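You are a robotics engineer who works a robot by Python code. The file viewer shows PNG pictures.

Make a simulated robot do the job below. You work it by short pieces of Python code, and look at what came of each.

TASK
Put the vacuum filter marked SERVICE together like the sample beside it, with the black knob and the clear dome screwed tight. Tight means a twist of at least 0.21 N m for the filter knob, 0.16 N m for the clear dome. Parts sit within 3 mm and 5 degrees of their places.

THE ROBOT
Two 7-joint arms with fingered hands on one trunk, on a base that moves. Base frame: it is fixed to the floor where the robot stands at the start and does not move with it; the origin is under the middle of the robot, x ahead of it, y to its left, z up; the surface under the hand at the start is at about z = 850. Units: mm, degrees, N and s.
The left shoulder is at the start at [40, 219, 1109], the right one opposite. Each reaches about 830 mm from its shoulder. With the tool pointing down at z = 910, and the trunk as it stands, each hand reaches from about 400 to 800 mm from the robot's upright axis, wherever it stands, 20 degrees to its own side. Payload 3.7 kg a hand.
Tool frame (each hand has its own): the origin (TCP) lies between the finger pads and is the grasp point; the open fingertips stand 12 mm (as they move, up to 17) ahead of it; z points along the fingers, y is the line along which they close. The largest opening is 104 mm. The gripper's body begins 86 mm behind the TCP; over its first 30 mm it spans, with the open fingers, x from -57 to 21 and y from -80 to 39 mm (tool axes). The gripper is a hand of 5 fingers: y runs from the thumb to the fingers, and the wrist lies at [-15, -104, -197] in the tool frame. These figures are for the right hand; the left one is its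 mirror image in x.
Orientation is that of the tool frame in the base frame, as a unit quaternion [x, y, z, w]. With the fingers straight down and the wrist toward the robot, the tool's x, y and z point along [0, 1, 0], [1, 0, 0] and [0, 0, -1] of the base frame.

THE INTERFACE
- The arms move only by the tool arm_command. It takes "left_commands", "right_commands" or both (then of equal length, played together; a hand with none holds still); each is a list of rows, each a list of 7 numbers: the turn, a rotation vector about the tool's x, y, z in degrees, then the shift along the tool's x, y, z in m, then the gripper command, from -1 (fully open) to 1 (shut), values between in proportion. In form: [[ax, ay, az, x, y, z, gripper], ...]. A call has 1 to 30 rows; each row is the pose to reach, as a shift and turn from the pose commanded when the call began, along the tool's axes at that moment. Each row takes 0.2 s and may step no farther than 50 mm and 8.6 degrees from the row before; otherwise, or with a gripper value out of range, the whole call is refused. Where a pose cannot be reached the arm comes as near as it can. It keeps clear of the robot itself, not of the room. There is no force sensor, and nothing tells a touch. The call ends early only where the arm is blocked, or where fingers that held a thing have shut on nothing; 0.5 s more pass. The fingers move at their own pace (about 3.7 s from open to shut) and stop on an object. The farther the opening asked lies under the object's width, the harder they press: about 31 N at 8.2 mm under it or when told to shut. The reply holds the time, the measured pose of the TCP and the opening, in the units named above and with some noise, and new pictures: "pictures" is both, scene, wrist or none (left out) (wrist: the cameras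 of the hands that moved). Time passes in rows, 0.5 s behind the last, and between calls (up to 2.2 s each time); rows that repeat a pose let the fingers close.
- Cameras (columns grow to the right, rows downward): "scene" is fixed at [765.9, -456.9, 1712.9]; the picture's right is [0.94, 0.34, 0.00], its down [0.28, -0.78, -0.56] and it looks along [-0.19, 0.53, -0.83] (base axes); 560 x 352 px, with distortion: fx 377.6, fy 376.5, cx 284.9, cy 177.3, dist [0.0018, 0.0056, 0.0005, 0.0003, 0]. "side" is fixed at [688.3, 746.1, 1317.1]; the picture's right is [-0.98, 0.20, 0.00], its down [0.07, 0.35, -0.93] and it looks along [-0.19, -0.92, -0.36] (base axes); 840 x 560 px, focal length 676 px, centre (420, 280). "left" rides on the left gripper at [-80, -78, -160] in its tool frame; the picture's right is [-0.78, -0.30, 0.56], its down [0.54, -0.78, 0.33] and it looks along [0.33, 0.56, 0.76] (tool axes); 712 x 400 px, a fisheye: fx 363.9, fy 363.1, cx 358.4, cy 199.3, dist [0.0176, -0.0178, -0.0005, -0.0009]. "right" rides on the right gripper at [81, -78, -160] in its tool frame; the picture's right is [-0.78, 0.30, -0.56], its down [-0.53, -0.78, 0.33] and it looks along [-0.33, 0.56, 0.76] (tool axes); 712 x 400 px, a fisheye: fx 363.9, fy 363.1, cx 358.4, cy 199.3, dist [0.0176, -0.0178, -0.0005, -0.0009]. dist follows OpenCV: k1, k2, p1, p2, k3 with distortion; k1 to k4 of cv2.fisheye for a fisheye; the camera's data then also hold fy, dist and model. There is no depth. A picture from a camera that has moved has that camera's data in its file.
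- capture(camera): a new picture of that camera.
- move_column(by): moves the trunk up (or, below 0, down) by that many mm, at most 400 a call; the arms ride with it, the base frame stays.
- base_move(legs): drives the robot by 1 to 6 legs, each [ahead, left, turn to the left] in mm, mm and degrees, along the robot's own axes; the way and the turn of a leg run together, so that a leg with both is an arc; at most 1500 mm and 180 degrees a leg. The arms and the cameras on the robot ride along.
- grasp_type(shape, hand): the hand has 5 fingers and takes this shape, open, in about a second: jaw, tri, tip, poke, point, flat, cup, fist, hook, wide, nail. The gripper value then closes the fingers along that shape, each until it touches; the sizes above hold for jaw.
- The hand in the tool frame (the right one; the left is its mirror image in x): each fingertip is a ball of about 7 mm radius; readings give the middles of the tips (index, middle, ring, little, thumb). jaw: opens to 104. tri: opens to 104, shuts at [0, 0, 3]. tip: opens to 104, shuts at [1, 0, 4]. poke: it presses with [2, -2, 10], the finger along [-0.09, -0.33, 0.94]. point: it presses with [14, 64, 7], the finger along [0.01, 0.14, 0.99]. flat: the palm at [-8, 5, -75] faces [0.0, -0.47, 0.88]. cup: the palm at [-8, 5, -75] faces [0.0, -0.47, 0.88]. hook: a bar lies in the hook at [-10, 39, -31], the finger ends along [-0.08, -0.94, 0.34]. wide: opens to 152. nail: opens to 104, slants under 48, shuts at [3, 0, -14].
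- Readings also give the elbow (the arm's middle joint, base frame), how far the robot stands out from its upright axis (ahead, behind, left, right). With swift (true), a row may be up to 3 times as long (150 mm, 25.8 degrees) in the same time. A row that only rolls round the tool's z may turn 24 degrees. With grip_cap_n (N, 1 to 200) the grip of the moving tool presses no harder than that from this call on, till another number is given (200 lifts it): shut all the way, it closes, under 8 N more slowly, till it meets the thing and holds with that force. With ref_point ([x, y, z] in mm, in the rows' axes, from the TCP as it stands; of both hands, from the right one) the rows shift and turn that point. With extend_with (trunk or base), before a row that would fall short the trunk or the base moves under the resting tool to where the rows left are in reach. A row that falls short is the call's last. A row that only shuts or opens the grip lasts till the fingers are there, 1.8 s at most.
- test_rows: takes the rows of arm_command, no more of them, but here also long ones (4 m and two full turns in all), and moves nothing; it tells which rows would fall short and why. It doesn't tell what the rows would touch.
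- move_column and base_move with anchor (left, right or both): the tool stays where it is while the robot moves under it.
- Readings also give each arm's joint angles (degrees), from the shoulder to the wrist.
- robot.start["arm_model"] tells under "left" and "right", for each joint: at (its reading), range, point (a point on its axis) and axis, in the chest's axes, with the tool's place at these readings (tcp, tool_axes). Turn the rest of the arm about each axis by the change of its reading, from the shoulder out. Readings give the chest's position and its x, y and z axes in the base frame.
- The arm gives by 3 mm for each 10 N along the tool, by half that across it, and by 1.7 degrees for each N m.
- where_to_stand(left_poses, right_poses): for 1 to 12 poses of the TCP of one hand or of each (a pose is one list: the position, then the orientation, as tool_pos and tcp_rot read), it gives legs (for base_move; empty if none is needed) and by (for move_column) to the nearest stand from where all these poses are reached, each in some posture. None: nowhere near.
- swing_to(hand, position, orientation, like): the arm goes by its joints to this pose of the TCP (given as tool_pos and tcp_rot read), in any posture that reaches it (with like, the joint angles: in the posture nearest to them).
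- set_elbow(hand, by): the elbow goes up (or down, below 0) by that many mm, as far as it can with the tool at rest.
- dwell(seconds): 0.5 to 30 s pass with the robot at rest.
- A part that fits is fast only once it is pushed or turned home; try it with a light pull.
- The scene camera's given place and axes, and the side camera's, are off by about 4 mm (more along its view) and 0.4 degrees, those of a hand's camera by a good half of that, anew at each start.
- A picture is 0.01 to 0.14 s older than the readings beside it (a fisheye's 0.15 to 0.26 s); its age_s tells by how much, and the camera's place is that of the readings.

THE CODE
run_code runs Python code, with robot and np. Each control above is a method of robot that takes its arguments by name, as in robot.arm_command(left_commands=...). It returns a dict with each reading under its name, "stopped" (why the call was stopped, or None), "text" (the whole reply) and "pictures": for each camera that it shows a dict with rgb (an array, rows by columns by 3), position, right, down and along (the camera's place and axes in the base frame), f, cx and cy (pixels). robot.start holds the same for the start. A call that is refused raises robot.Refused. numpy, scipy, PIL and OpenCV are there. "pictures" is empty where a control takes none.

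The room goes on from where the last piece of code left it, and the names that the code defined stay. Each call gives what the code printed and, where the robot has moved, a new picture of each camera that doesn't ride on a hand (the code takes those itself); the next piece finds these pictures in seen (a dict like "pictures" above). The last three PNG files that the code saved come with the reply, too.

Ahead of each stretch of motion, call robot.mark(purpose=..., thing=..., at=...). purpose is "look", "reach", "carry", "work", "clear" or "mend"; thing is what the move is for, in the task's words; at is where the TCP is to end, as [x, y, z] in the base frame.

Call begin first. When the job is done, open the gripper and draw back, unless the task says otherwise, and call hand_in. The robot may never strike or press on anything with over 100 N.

Request:
begin()

```text
The code runs in /workdir/runs/start0.
time: 0.0
left_tool_pos: [537.0, 236.5, 1171.9]
left_tcp_rot: [0.707, 0.707, 0.0, -0.001]
left_finger_gap: 103.6
left_shape: jaw
left_fingertips: [[-6.1, 57.8, 2.8], [11.0, 60.0, 4.3], [28.1, 60.5, 0.2], [43.4, 57.3, -18.9], [0.1, -59.3, 2.5]]
left_joint angles: [94.8, 35.6, -42.9, 86.9, 60.5, -112.5, 34.3]
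left_elbow: [302.3, 391.2, 1142.2]
right_tool_pos: [471.2, -191.5, 1211.7]
right_tcp_rot: [0.707, 0.707, -0.001, 0.0]
right_finger_gap: 103.6
right_shape: jaw
right_fingertips: [[6.1, 58.2, 3.4], [-11.1, 58.3, 4.1], [-27.9, 59.0, 0.5], [-42.4, 57.0, -19.4], [0.7, -59.1, 1.8]]
right_joint angles: [109.2, 37.8, -55.1, 94.9, -103.3, 114.2, -130.1]
right_elbow: [283.6, -399.9, 1205.0]
trunk travel left (down, up): [-346.0, 126.0]
robot x, y, heading: [2.3, 0.9, -0.1]
stands out: [613.0, 376.0, 473.0, 479.0]
chest position: [3.2, 0.6, 1107.0]
chest axes: [[1.0, 0.0, -0.0023], [0.0, 1.0, -0.0001], [0.0023, 0.0001, 1.0]]
at 0 s; pictures: scene, side
```

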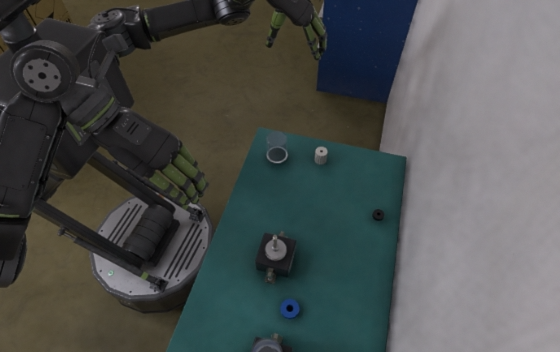

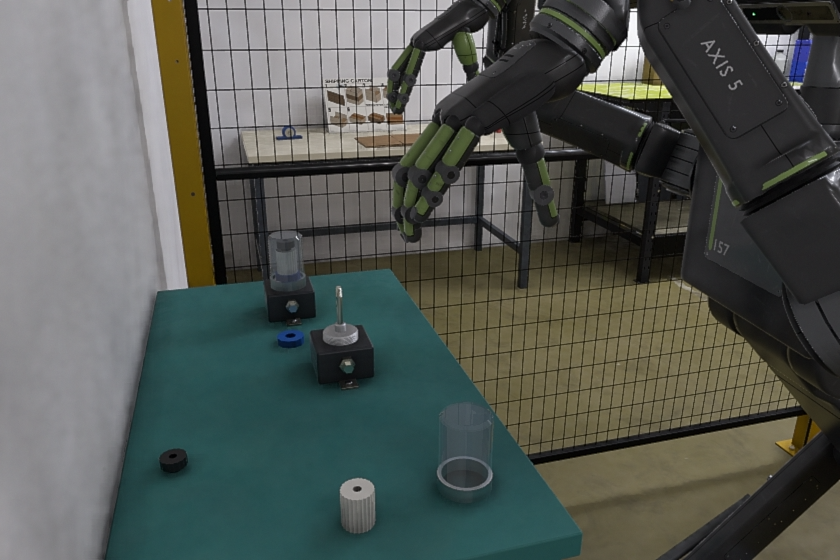

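```python
from PIL import Image
import cv2, json
print(robot.start.keys())
P={}
for c in ['scene','side','left','right']:
    r=robot.capture(camera=c)
    P[c]=r['pictures'][c]
    print(c,{k:(v if k!='rgb' else v.shape) for k,v in P[c].items()})
def crop(p,box,s,name):
    im=Image.fromarray(p['rgb'] if isinstance(p,dict) else p).crop(box)
    im=im.resize((im.width*s,im.height*s),Image.BICUBIC); im.save(name); return im
crop(P['side'],(230,210,410,400),6,'a.png')
Image.fromarray(np.vstack([P['left']['rgb'],P['right']['rgb']])).save('b.png')
crop(P['scene'],(220,110,420,352),5,'c.png')
print(robot.start['arm_model'])
```

```text
dict_keys(['stopped', 'text', 'time', 'left_tool_pos', 'left_tcp_rot', 'left_finger_gap', 'left_shape', 'left_fingertips', 'left_joint angles', 'left_elbow', 'right_tool_pos', 'right_tcp_rot', 'right_finger_gap', 'right_shape', 'right_fingertips', 'right_joint angles', 'right_elbow', 'trunk travel left (down, up)', 'robot x, y, heading', 'stands out', 'chest position', 'chest axes', 'pictures', 'arm_model'])
scene {'position': array([ 765.9, -456.9, 1712.9]), 'right': array([0.9405, 0.3398, 0.    ]), 'down': array([ 0.2804, -0.7761, -0.5648]), 'along': array([-0.1919,  0.5312, -0.8252]), 'f': 377.6, 'cx': 284.9, 'cy': 177.3, 'fy': 376.5, 'dist': array([0.0018, 0.0056, 0.0005, 0.0003, 0.    ]), 'model': 'radial', 'age_s': 0.096, 'rgb': (352, 560, 3)}
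side {'position': array([ 688.3,  746.1, 1317.1]), 'right': array([-0.9799,  0.1996,  0.    ]), 'down': array([ 0.0713,  0.3499, -0.9341]), 'along': array([-0.1865, -0.9153, -0.357 ]), 'f': 675.5, 'cx': 420.0, 'cy': 280.0, 'age_s': 0.074, 'rgb': (560, 840, 3)}
left {'position': array([ 460.2,  157.6, 1330.1]), 'right': array([-0.2972, -0.7768, -0.5553]), 'down': array([-0.7767,  0.535 , -0.3326]), 'along': array([ 0.5553,  0.3325, -0.7623]), 'f': 363.9, 'cx': 358.4, 'cy': 199.3, 'fy': 363.1, 'dist': array([ 0.0176, -0.0178, -0.0005, -0.0009]), 'model': 'fisheye', 'age_s': 0.243, 'rgb': (400, 712, 3)}
right {'position': array([ 393.1, -110.9, 1369.5]), 'right': array([ 0.2973, -0.7755,  0.557 ]), 'down': array([-0.7776, -0.5352, -0.33  ]), 'along': array([ 0.554 , -0.335 , -0.7621]), 'f': 363.9, 'cx': 358.4, 'cy': 199.3, 'fy': 363.1, 'dist': array([ 0.0176, -0.0178, -0.0005, -0.0009]), 'model': 'fisheye', 'age_s': 0.175, 'rgb': (400, 712, 3)}
{'left': {'at': [94.77, 35.65, -42.91, 86.89, 60.48, -112.51, 34.33], 'range': [[-66.0, 170.0], [-23.0, 147.0], [-147.0, 147.0], [2.0, 144.0], [-164.0, 164.0], [-115.0, 115.0], [-172.0, 172.0]], 'point': [[37.5, 150.5, 0.7], [37.5, 219.0, 0.7], [114.5, 274.5, 7.3], [301.0, 392.8, 38.0], [352.0, 356.3, 110.4], [426.9, 252.6, 262.9], [460.2, 252.5, 219.1]], 'axis': [[0.0, -1.0, -0.0001], [-0.0854, -0.0001, 0.9963], [-0.8096, -0.5828, -0.0694], [0.4835, -0.5951, -0.6419], [-0.3763, 0.5208, -0.7663], [-0.4496, -0.8258, -0.3405], [-0.6044, 0.0005, 0.7967]], 'slides': [False, False, False, False, False, False, False], 'tcp': [532.0, 237.5, 66.0], 'tool_axes': [[0.0004, 1.0, -0.0003], [1.0, -0.0004, 0.0032], [0.0032, -0.0003, -1.0]]}, 'right': {'at': [109.17, 37.76, -55.1, 94.88, -103.25, 114.18, -130.07], 'range': [[-66.0, 170.0], [-23.0,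 147.0], [-147.0, 147.0], [2.0, 144.0], [-164.0, 164.0], [-115.0, 115.0], [-172.0, 172.0]], 'point': [[37.5, -150.7, 0.7], [37.5, -219.2, 0.7], [108.5, -277.5, 25.5], [279.9, -400.5, 97.7], [315.9, -346.2, 167.9], [359.7, -207.3, 303.5], [393.0, -207.3, 259.7]], 'axis': [[0.0, -1.0, -0.0001], [0.3306, 0.0001, -0.9438], [0.7461, -0.6124, 0.2613], [-0.6018, -0.4524, 0.6582], [0.2204, 0.698, 0.6813], [-0.6092, 0.644, -0.4627], [0.6046, -0.0003, -0.7965]], 'slides': [False, False, False, False, False, False, False], 'tcp': [464.9, -192.3, 106.7], 'tool_axes': [[0.0004, 1.0, -0.0001], [1.0, -0.0004, 0.0035], [0.0035, -0.0001, -1.0]]}}
at 0 s; pictures: a.png, b.png, c.png
```

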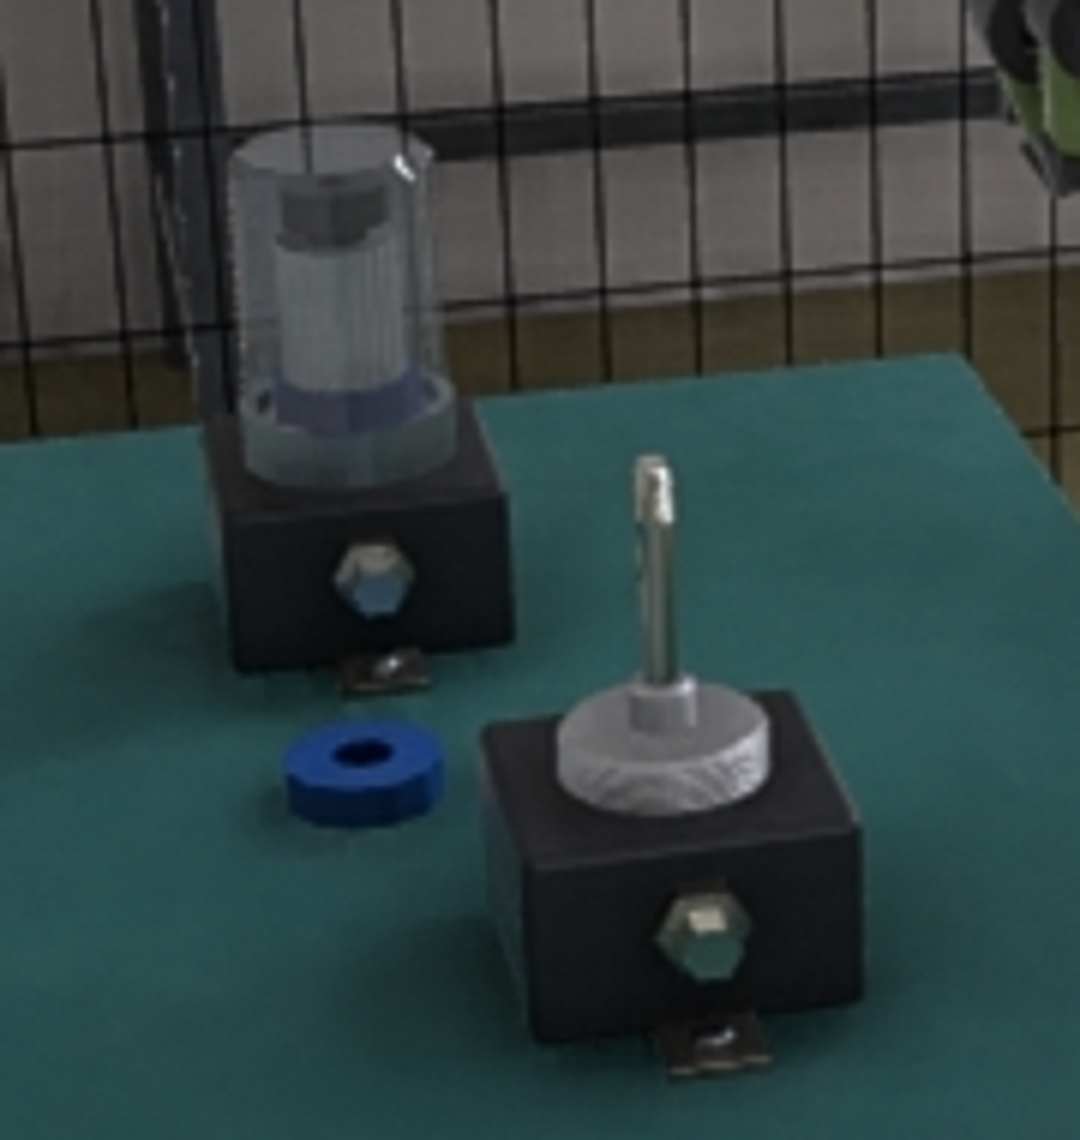

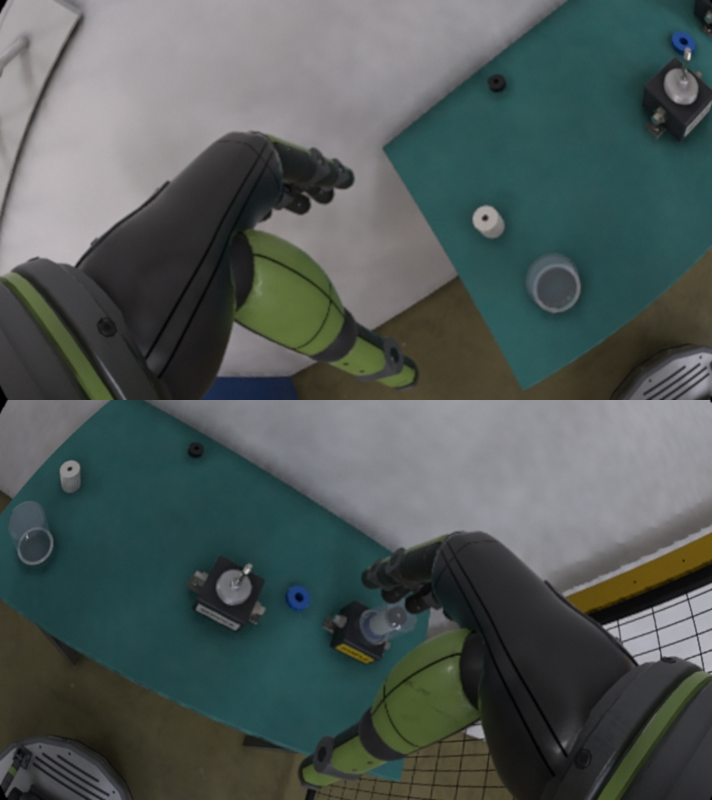

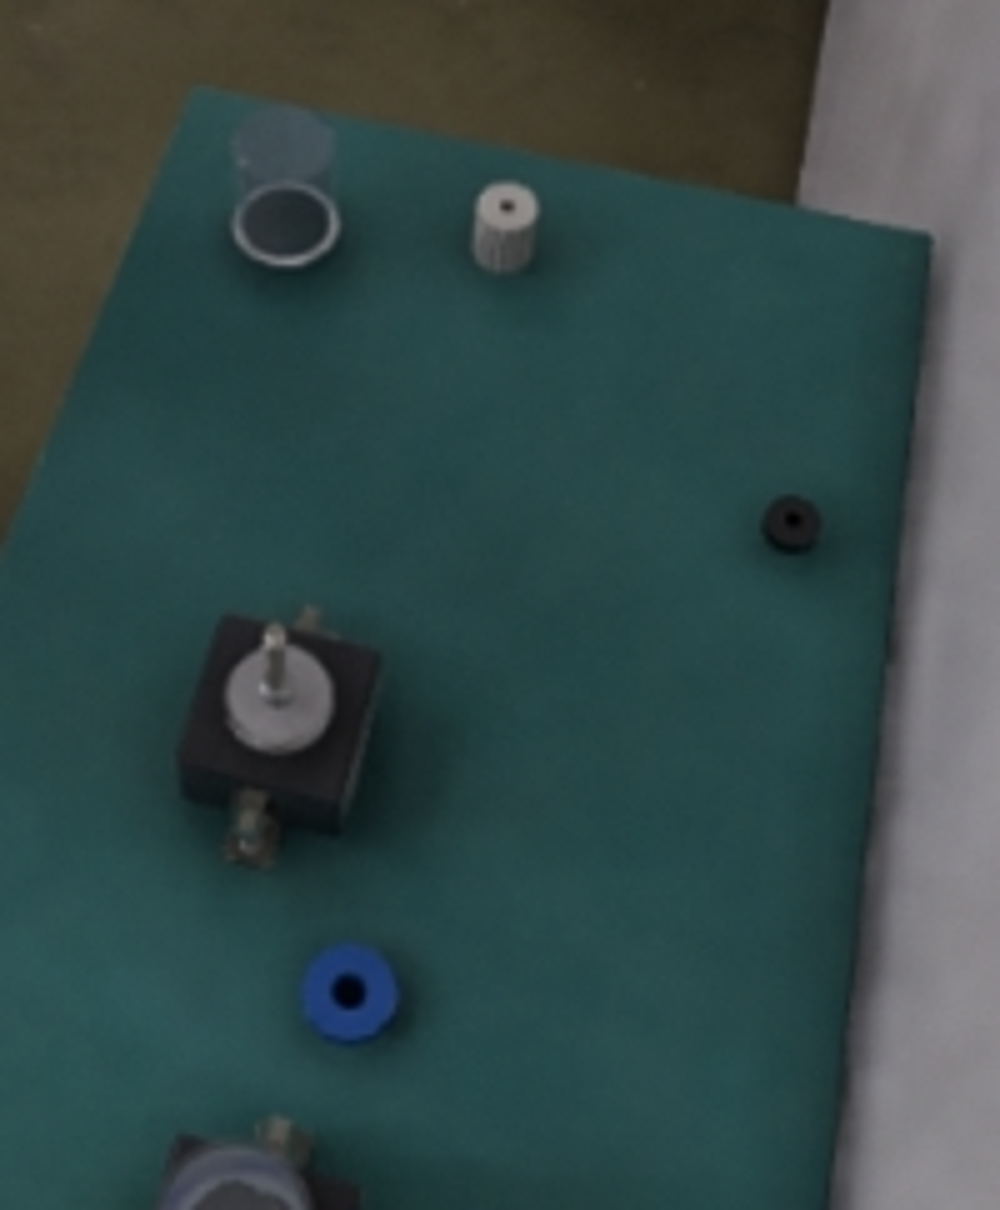

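```python
def avg(c,n=8):
    ims=[];
    for i in range(n):
        p=robot.capture(camera=c)['pictures'][c]; ims.append(p['rgb'].astype(float))
    p=dict(p); p['rgbf']=np.mean(ims,0); p['rgb']=np.clip(p['rgbf']+.5,0,255).astype(np.uint8); return p
P={c:avg(c) for c in ['scene','side','left','right']}
P0=P
print(robot.capture(camera='side')['text'])
from PIL import ImageDraw
def zoom(p,box,s,gain=1.0,gamma=1.0,step=10,pts=None):
    a=p['rgbf'] if 'rgbf' in p else p['rgb'].astype(float)
    x0,y0,x1,y1=box
    a=np.clip((np.clip(a/255*gain,0,1))**gamma*255,0,255).astype(np.float32)
    M=np.array([[s,0,-x0*s+ (s-1)/2],[0,s,-y0*s+(s-1)/2]],float)
    b=cv2.warpAffine(a,M,((x1-x0)*s,(y1-y0)*s),flags=cv2.INTER_CUBIC)
    im=Image.fromarray(np.clip(b,0,255).astype(np.uint8)); d=ImageDraw.Draw(im)
    for x in range((x0//step+1)*step,x1,step):
        X=(x-x0+.5)*s; d.line([X,0,X,6],fill=(255,255,0)); d.text((X+2,6),str(x),fill=(255,255,0))
    for y in range((y0//step+1)*step,y1,step):
        Y=(y-y0+.5)*s; d.line([0,Y,6,Y],fill=(255,255,0)); d.text((8,Y-5),str(y),fill=(255,255,0))
    if pts is not None:
        for q in pts:
            X=(q[0]-x0+.5)*s-.5;Y=(q[1]-y0+.5)*s-.5
            d.ellipse([X-.8,Y-.8,X+.8,Y+.8],fill=(255,0,0))
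    return im
def tile(ims,name,cols=None):
    cols=cols or len(ims); rows=[ims[i:i+cols] for i in range(0,len(ims),cols)]
    W=max(sum(i.width for i in r) for r in rows); H=sum(max(i.height for i in r) for r in rows)
    o=Image.new('RGB',(W,H)); y=0
    for r in rows:
        x=0
        for i in r: o.paste(i,(x,y)); x+=i.width
        y+=max(i.height for i in r)
    o.save(name)
tile([zoom(P['side'],(255,220,325,330),9,1.6),zoom(P['side'],(300,280,380,395),9,1.4)],'a.png')
tile([zoom(P['side'],(425,395,505,510),8,1.4),zoom(P['side'],(330,470,385,540),8,1.1),zoom(P['side'],(150,440,195,480),10,2.5),zoom(P['side'],(270,322,315,357),12,1.6)],'b.png',2)
tile([zoom(P['right'],(180,140,430,280),6,1.5)],'c.png')
```

```text
taken
at 0 s; pictures: a.png, b.png, c.png
```

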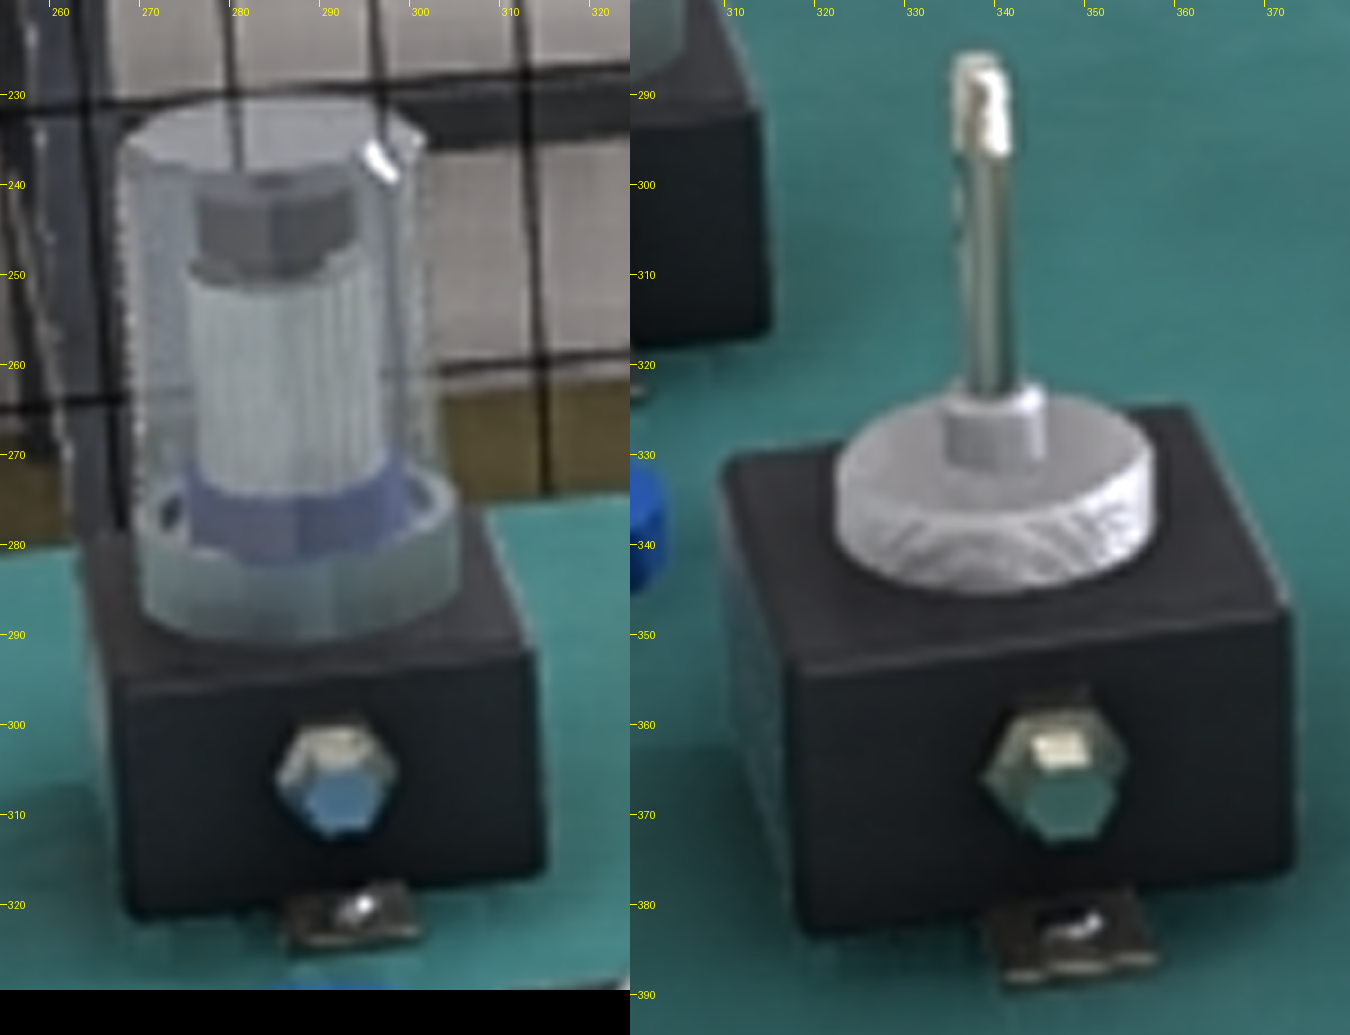

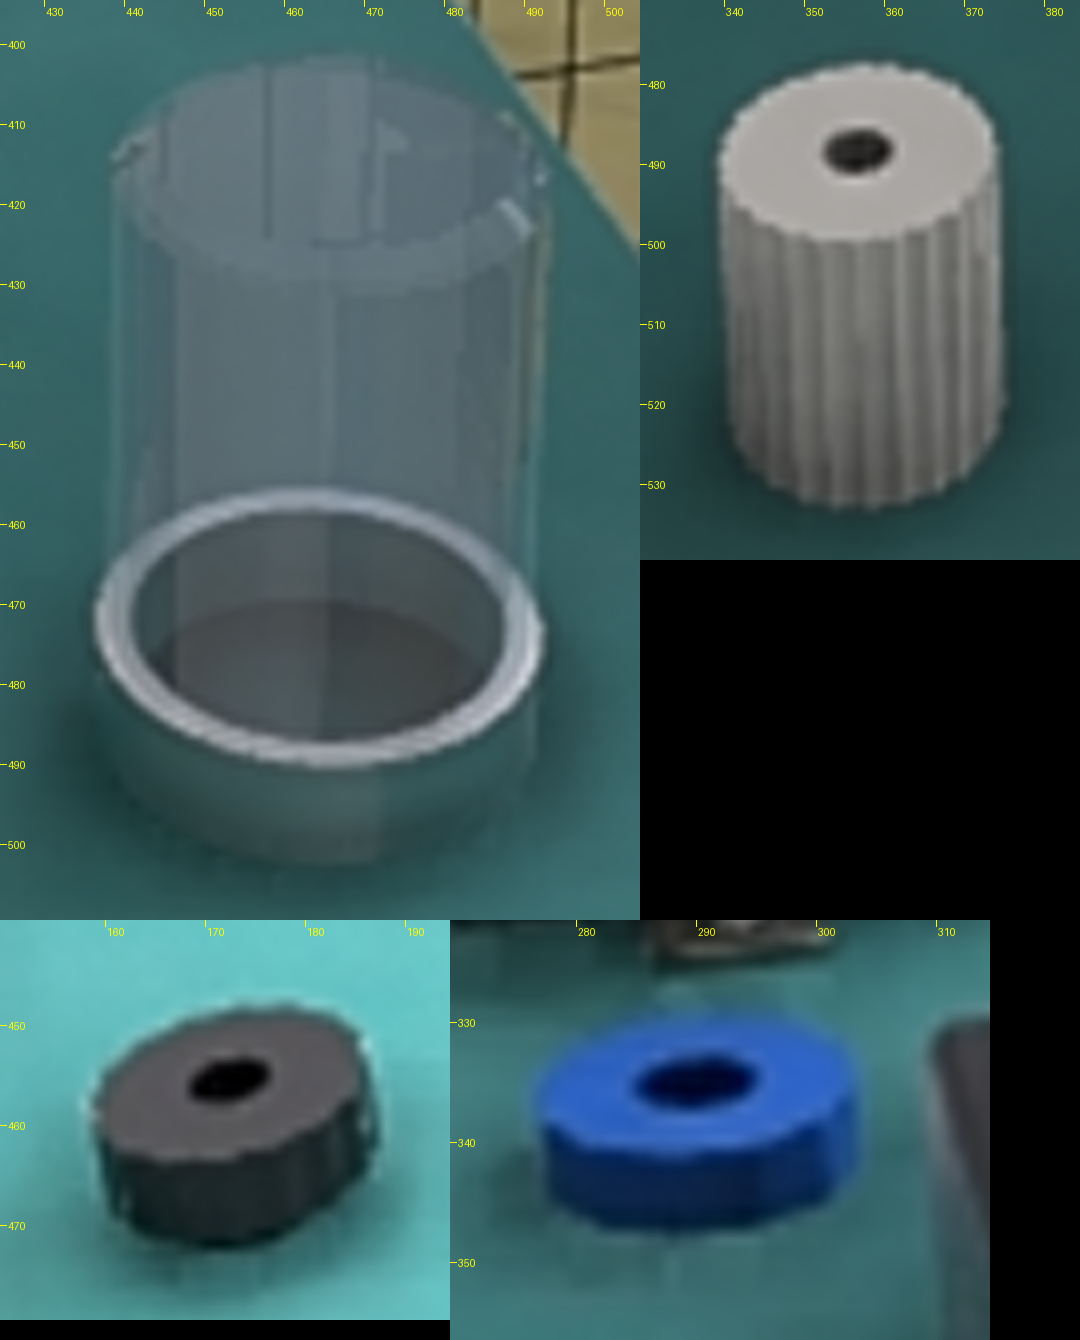

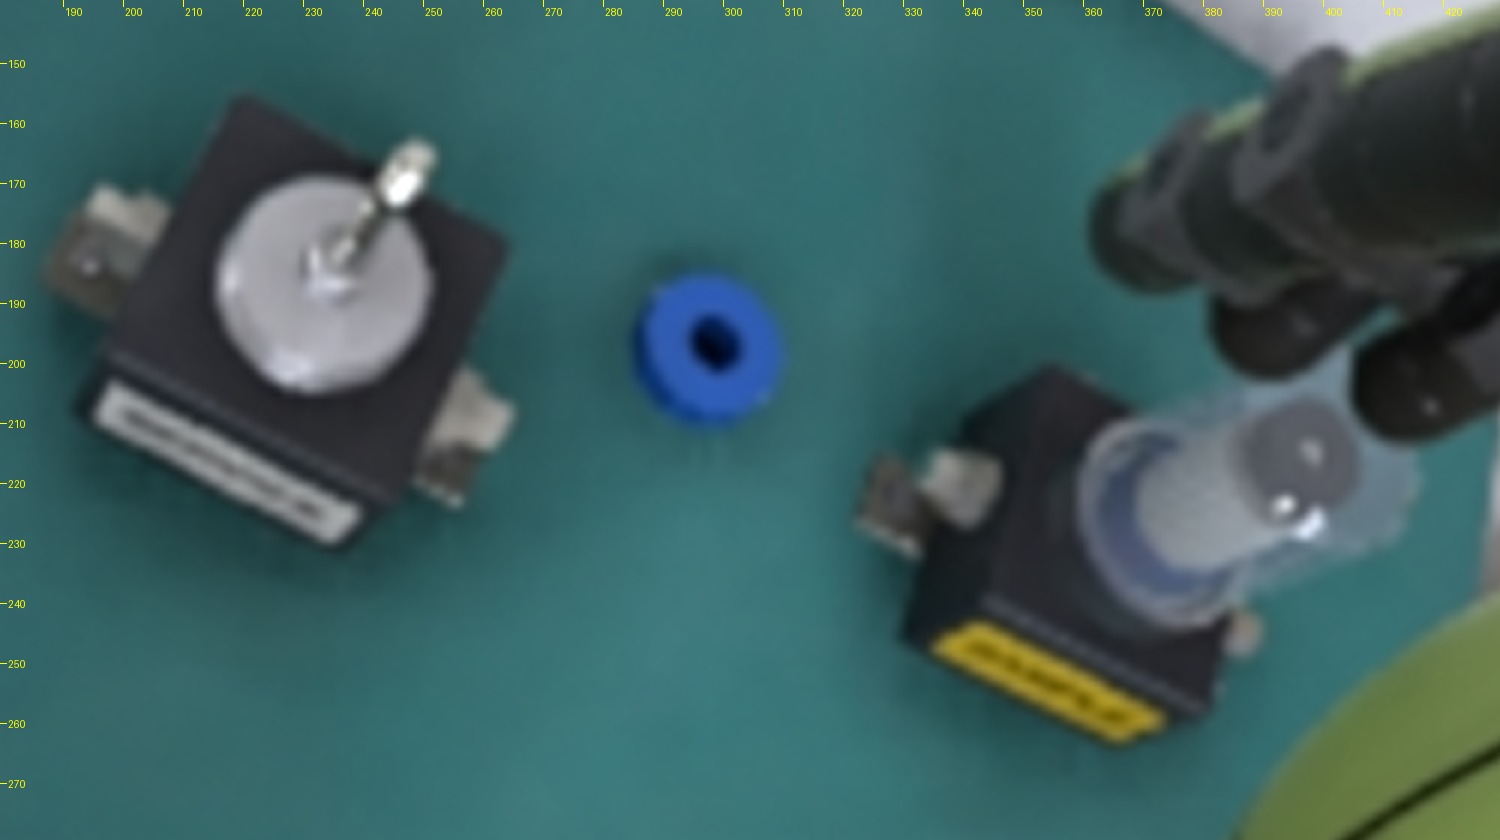

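```python
tile([zoom(P['right'],(0,50,100,180),7,1.4),zoom(P['right'],(175,30,215,70),10,2.5),zoom(P['left'],(478,62,518,102),10,2.5)],'a.png')
tile([zoom(P['left'],(630,20,712,150),7,1.4),zoom(P['left'],(460,195,590,325),7,1.4)],'b.png')
tile([zoom(P['scene'],(245,220,310,330),9,1.6),zoom(P['scene'],(255,125,335,175),9,1.6),zoom(P['scene'],(365,200,395,230),9,2.6)],'c.png')
```

```text
at 0 s; pictures: a.png, b.png, c.png
```

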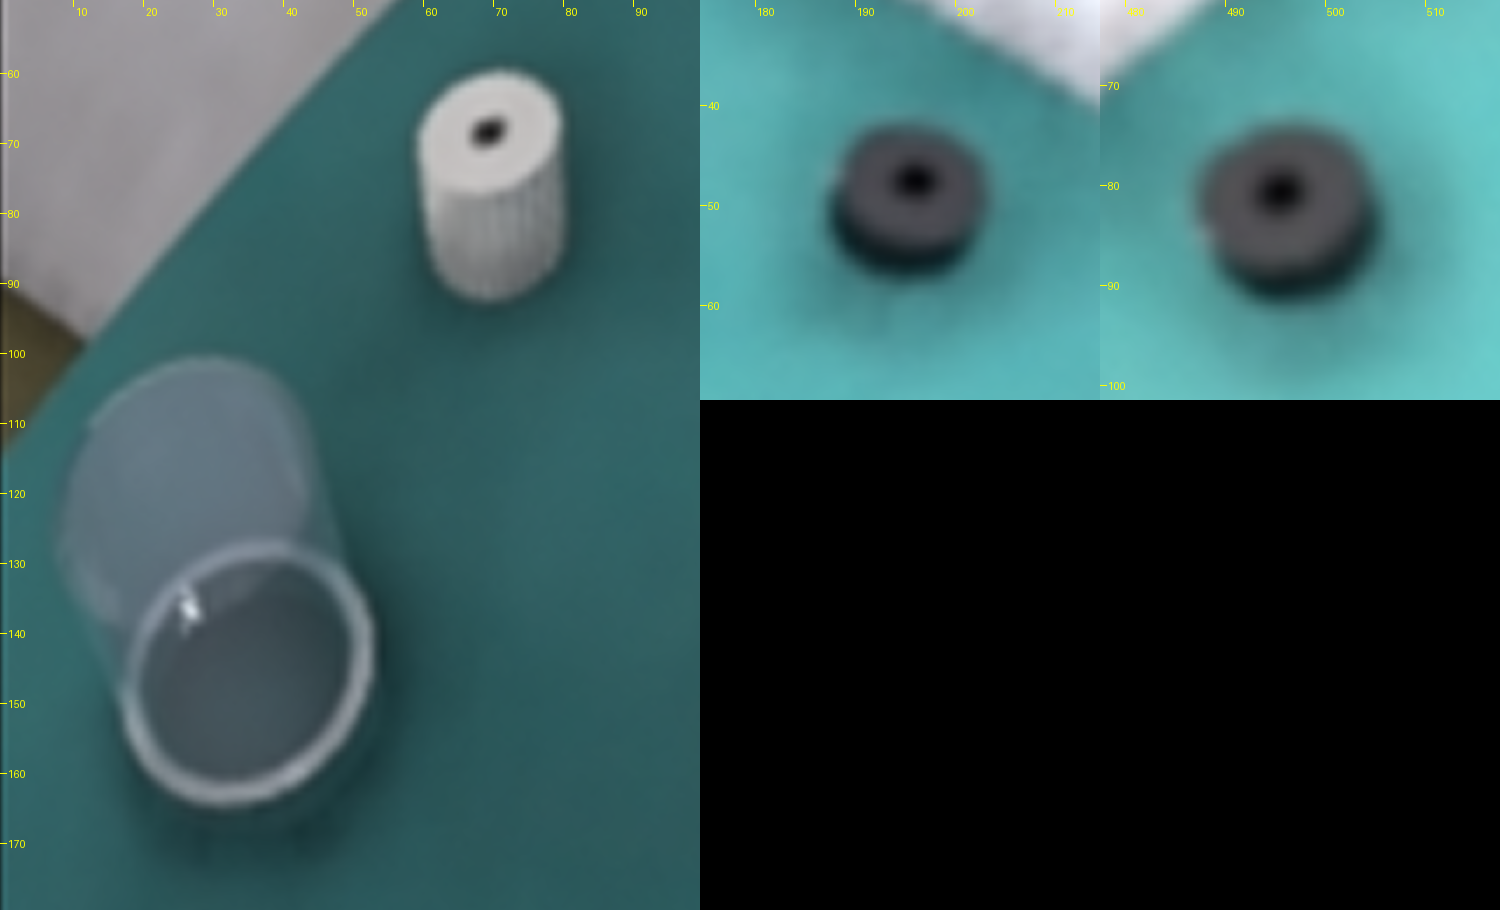

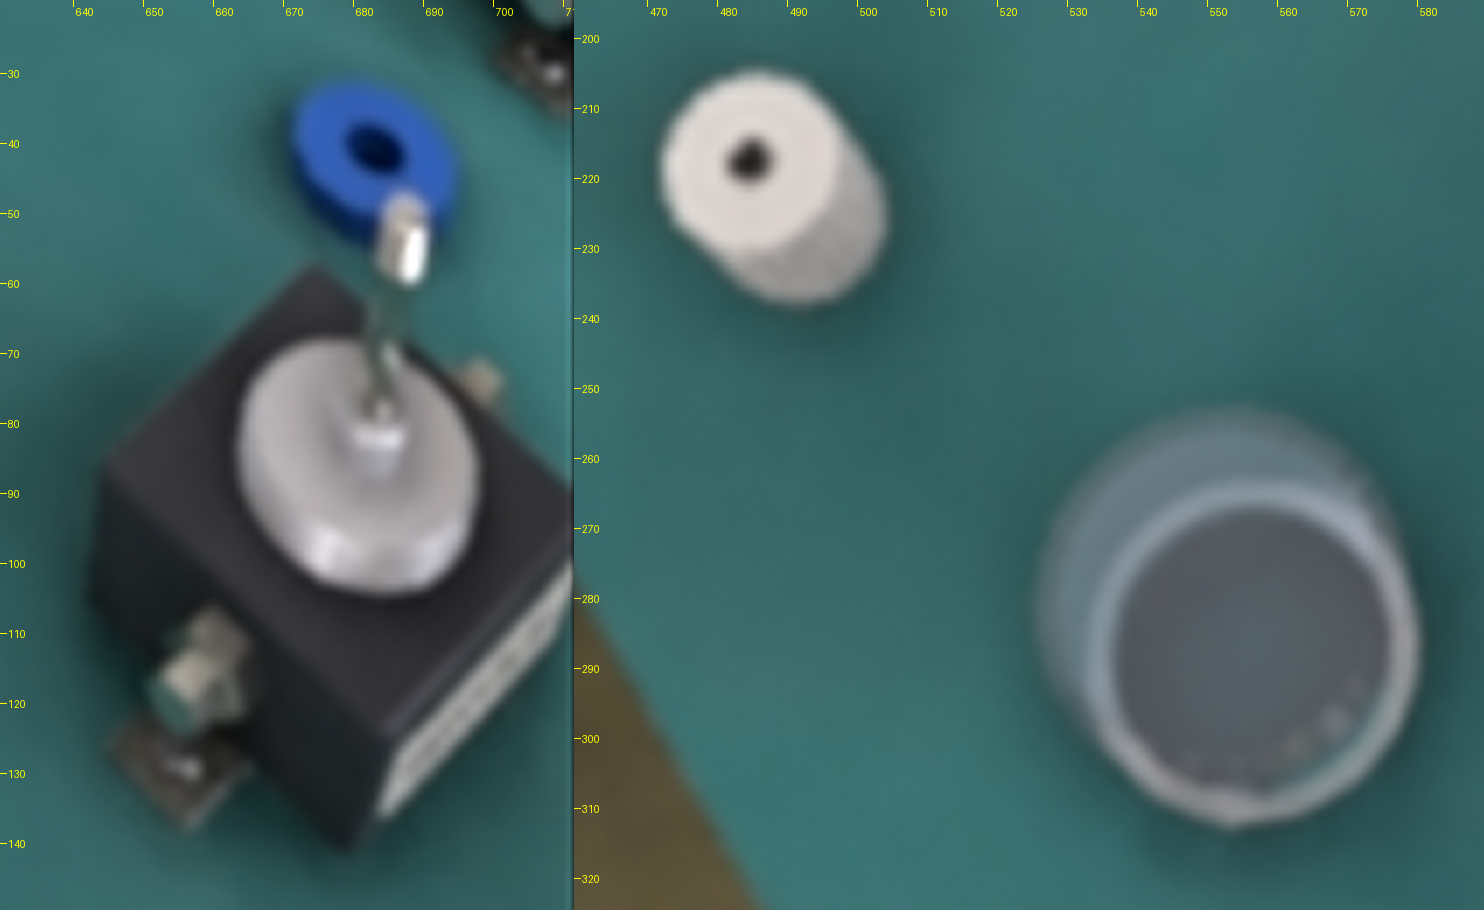

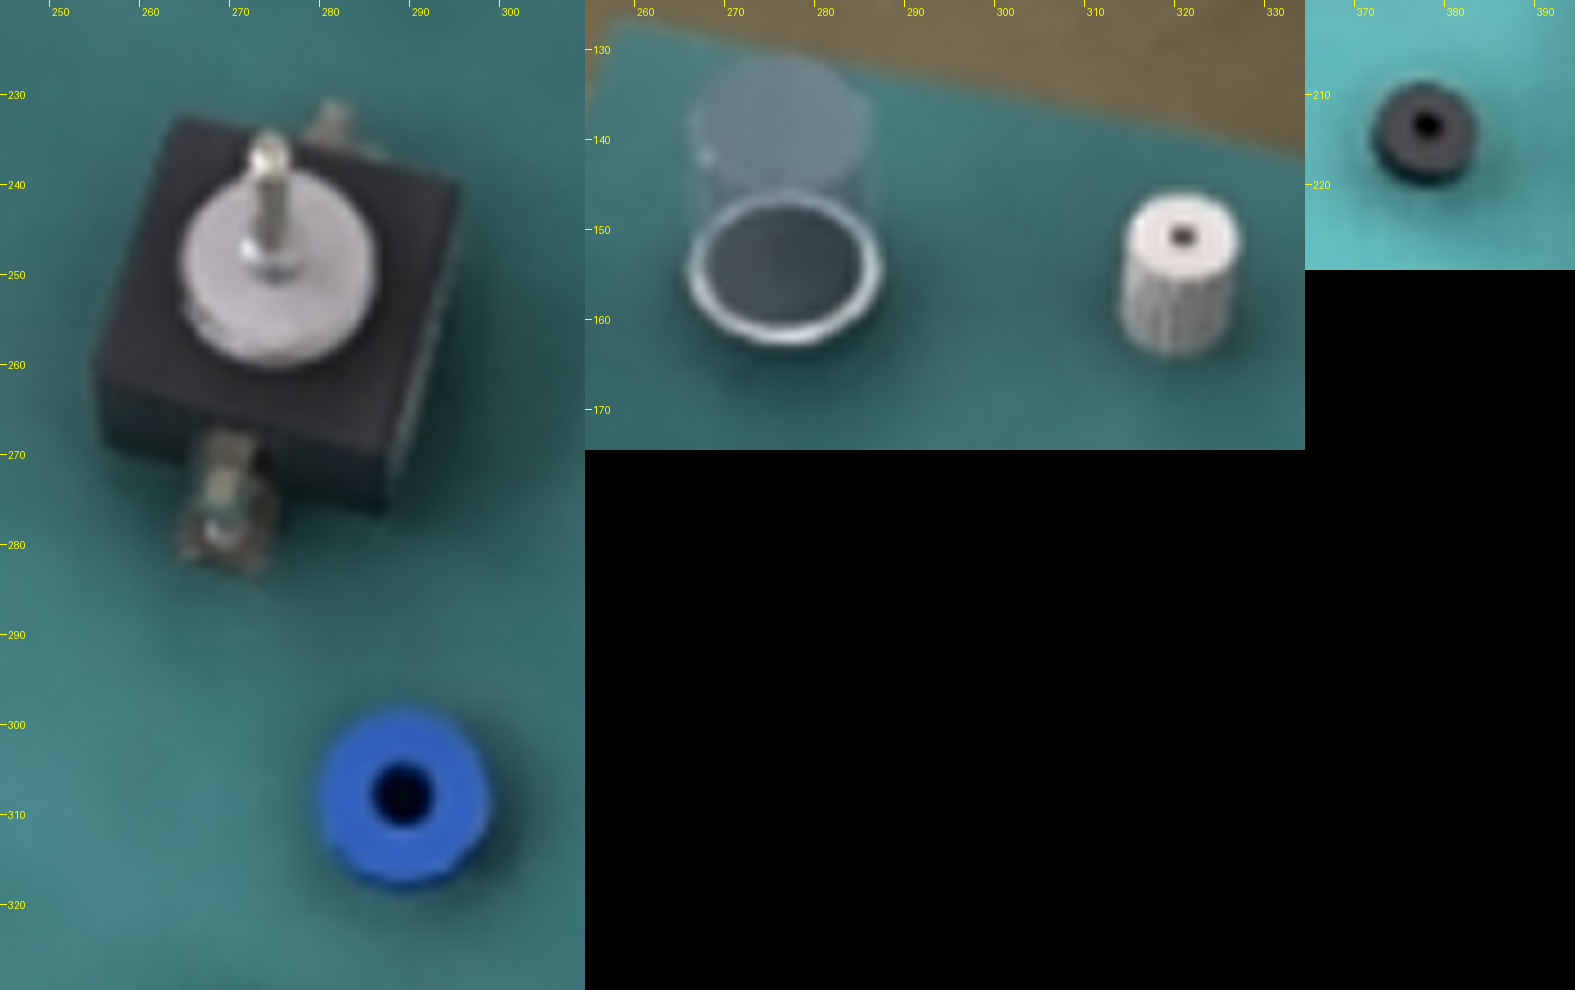

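```python
from scipy.spatial.transform import Rotation as Rot
from scipy.optimize import least_squares
np.set_printoptions(precision=2,suppress=True,linewidth=150)
def camR(p):
    R=np.array([p['right'],p['down'],p['along']]); u,s,vt=np.linalg.svd(R); return u@vt
def proj(p,X,d=None):
    X=np.atleast_2d(np.array(X,float)); R=camR(p); Y=(X-p['position'])@R.T
    if d is not None: Y=(Y-d[:3])@Rot.from_rotvec(np.radians(d[3:])).as_matrix()
    f=p['f']; fy=p.get('fy',f); m=p.get('model')
    if m=='fisheye':
        r=np.hypot(Y[:,0],Y[:,1]); th=np.arctan2(r,Y[:,2]); k=p['dist']
        td=th*(1+k[0]*th**2+k[1]*th**4+k[2]*th**6+k[3]*th**8); x=Y[:,0]/r*td; y=Y[:,1]/r*td
    else:
        x=Y[:,0]/Y[:,2]; y=Y[:,1]/Y[:,2]
        if m=='radial':
            k1,k2,p1,p2,k3=p['dist']; r2=x*x+y*y; g=1+k1*r2+k2*r2**2+k3*r2**3
            x,y=x*g+2*p1*x*y+p2*(r2+2*x*x), y*g+p1*(r2+2*y*y)+2*p2*x*y
    return np.c_[p['cx']+f*x,p['cy']+fy*y]
def onz(p,uv,z,d=None,x0=(600,0)):
    s=least_squares(lambda q:proj(p,[q[0],q[1],z],d)[0]-uv,x0); return np.r_[s.x,z]
obs={'filter':{'right':(69.2,68.4),'left':(484.5,217.4),'scene':(320.9,150.7),'side':(356.8,488.4)},
'knob':{'right':(196.0,47.6),'left':(495.5,80.7),'scene':(378.1,213.4),'side':(172.5,455.5)},
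'blue':{'right':(298.8,196.7),'left':(683.2,40.6),'scene':(289.3,307.7),'side':(290.0,334.9)},
'stud':{'right':(249.2,165.0),'left':(687.2,48.9),'scene':(274.4,235.9),'side':(338.1,286.4)},
'dring':{'right':(35.2,145.6),'left':(556.5,287.6),'scene':(276.6,154.2),'side':(464.4,472.8)}}
cams=['scene','side','left','right']; names=list(obs)
def res(v):
    D={c:v[6*i:6*i+6] for i,c in enumerate(cams)}; X=v[24:].reshape(-1,3); r=[]
    for n,x in zip(names,X):
        for c,uv in obs[n].items(): r+=list((proj(P[c],x,D[c])[0]-uv)/0.3)
    for c in cams:
        k=1 if c in('scene','side') else .6
        r+=list(D[c][:3]/(3*k))+list(D[c][3:]/(.3*k))
    return r
s=least_squares(res,np.r_[np.zeros(24),np.tile([600,0,880],len(names))])
D={c:s.x[6*i:6*i+6] for i,c in enumerate(cams)}; X=dict(zip(names,s.x[24:].reshape(-1,3)))
print(D,X,s.fun[:40]*.3,sep='\n')
print(np.sqrt(np.diag(np.linalg.inv(s.jac.T@s.jac)))[24:])
```

```text
{'scene': array([ 1.52, -2.81, -0.96, -0.03,  0.09,  0.03]), 'side': array([-0.4 , -1.52,  0.37,  0.12, -0.07, -0.05]), 'left': array([ 1.43,  1.23,  2.01, -0.17, -0.06,  0.  ]), 'right': array([ 1.27, -0.03, -0.92, -0.02,  0.01,  0.21])}
{'filter': array([640.58, 194.75, 890.35]), 'knob': array([833.39,  66.75, 866.83]), 'blue': array([ 697.77, -232.6 ,  863.23]), 'stud': array([ 627.26, -130.2 ,  978.23]), 'dring': array([520.76, 158.98, 864.81])}
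[ 0.2  -0.1   0.05  0.27  0.09  0.02 -0.03 -0.05  0.02  0.06 -0.04  0.12  0.16  0.04  0.02 -0.07  0.04 -0.12 -0.12  0.06 -0.11  0.12  0.1  -0.03
  0.01  0.17  0.18 -0.02  0.16 -0.35 -0.22  0.08 -0.26 -0.03 -0.07 -0.36 -0.31  0.16  0.12  0.06]
[1.54 1.52 2.08 1.85 1.59 2.25 1.77 1.79 2.46 1.51 1.5  1.98 1.51 1.5  2.17]
at 0 s; pictures: none, as the robot has not moved
```

```python
def circ(c,z,dia,n=48):
    t=np.linspace(0,2*np.pi,n,endpoint=False); return np.c_[c[0]+dia/2*np.cos(t),c[1]+dia/2*np.sin(t),np.full(n,z)]
def ov(p,d,circs,s=10,gain=1.5,m=6,box=None):
    pts=proj(p,np.vstack([circ(*c) for c in circs]),d)
    if box is None: box=(int(pts[:,0].min()-m),int(pts[:,1].min()-m),int(pts[:,0].max()+m),int(pts[:,1].max()+m))
    return zoom(p,box,s,gain,pts=pts)
S=X['stud']
M={'stud':[(S,978,8),(S,963,8),(S,920,15),(S,910,15),(S,910,50),(S,898,50)],
'filter':[(X['filter'],890.4,34),(X['filter'],890.4,8.6),(X['filter'],850.4,34)],
'knob':[(X['knob'],866.8,29),(X['knob'],866.8,8.4),(X['knob'],852.8,29)],
'blue':[(X['blue'],863.2,41),(X['blue'],863.2,16),(X['blue'],851.2,41)],
'dome':[(X['dring'],864.8,60),(X['dring'],864.8,51),(X['dring'],850.8,60),(X['dring'],936,55),(X['dring'],940,48)]}
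tile([ov(P['side'],D['side'],M[k],12) for k in ['stud','dome']],'a.png')
tile([ov(P['side'],D['side'],M[k],12,g) for k,g in [('filter',1.2),('knob',2.5),('blue',1.6)]],'b.png')
```

```text
at 0 s; pictures: a.png, b.png
```

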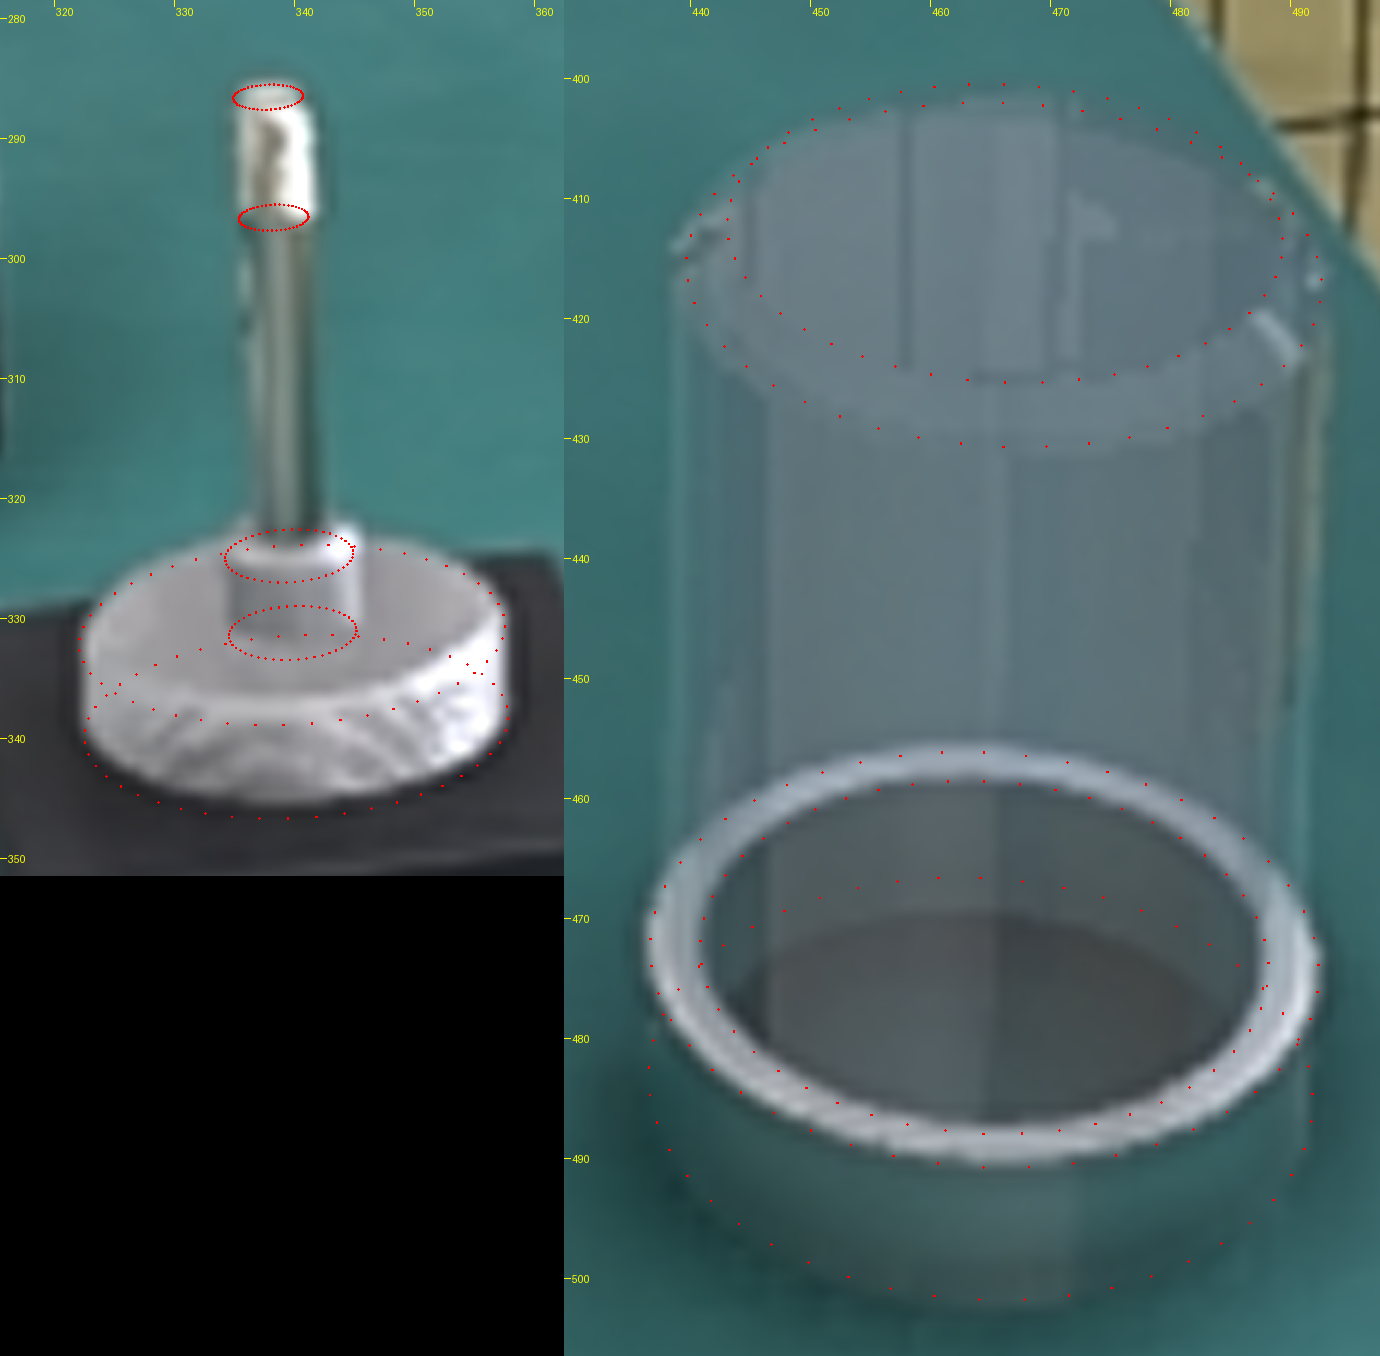

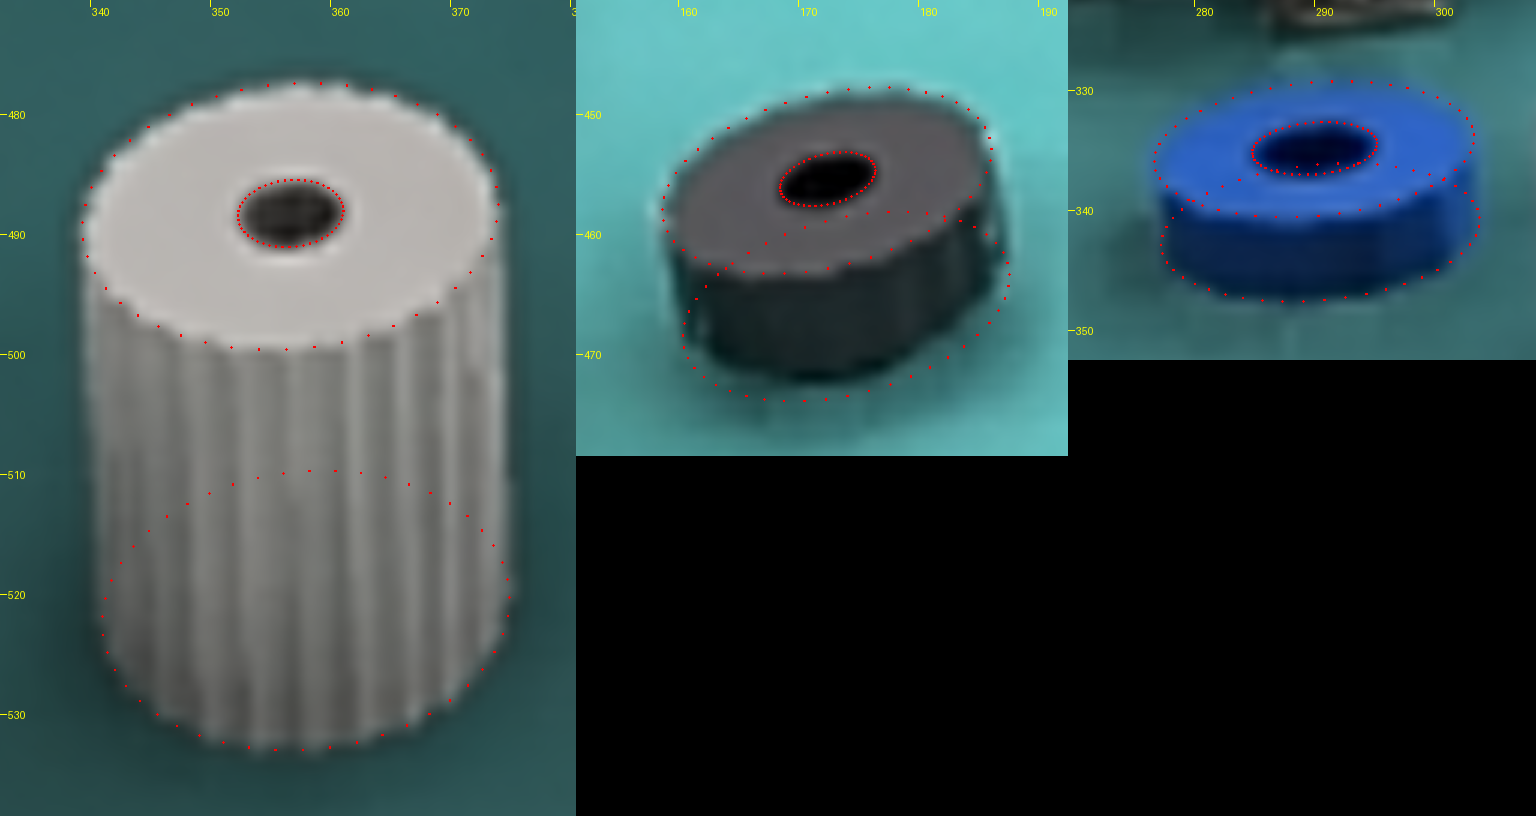

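```python
for i in range(4):
    r=robot.capture(camera='right'); p=r['pictures']['right']; print(list(r.keys()),p['position'],p['along']*100,p['age_s'])
# table edges
for uv in [(258,127.5),(406,157),(387,351),(168,351)]: print('scene',uv,onz(P['scene'],uv,850.5,D['scene']))
for uv in [(157,291),(390,269),(581,535),(108,556)]: print('side',uv,onz(P['side'],uv,850.5,D['side']))
sm=onz(P['right'],(398,214.5),979,D['right'],(700,-350)); print(sm)
MS=[(sm,980,28),(sm,968,28),(sm,964,34),(sm,924,34),(sm,924,41),(sm,900,60),(sm,914,60),(sm,990,48)]
tile([ov(P['side'],D['side'],MS,14,1.7),ov(P['right'],D['right'],MS,12,1.7)],'a.png')
tile([zoom(P['side'],(60,200,300,560),3,1.2,step=20),zoom(P['scene'],(340,60,480,352),4,1.2,step=20)],'b.png')
```

```text
['stopped', 'text', 'taken', 'pictures'] [ 393.1 -110.9 1369.5] [ 55.4  -33.5  -76.21] 0.175
['stopped', 'text', 'taken', 'pictures'] [ 393.1 -110.9 1369.5] [ 55.4  -33.5  -76.21] 0.175
['stopped', 'text', 'taken', 'pictures'] [ 393.1 -110.9 1369.5] [ 55.4  -33.5  -76.21] 0.175
['stopped', 'text', 'taken', 'pictures'] [ 393.1 -110.9 1369.5] [ 55.4  -33.5  -76.21] 0.175
scene (258, 127.5) [427.7  247.67 850.5 ]
scene (406, 157) [871.41 287.1  850.5 ]
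scene (387, 351) [ 920.22 -243.45  850.5 ]
scene (168, 351) [ 486.14 -399.82  850.5 ]
side (157, 291) [ 937.75 -502.29  850.5 ]
side (390, 269) [ 491.64 -536.07  850.5 ]
side (581, 535) [429.02 257.63 850.5 ]
side (108, 556) [876.31 195.83 850.5 ]
[ 696.11 -354.09  979.  ]
at 0 s; pictures: a.png, b.png
```

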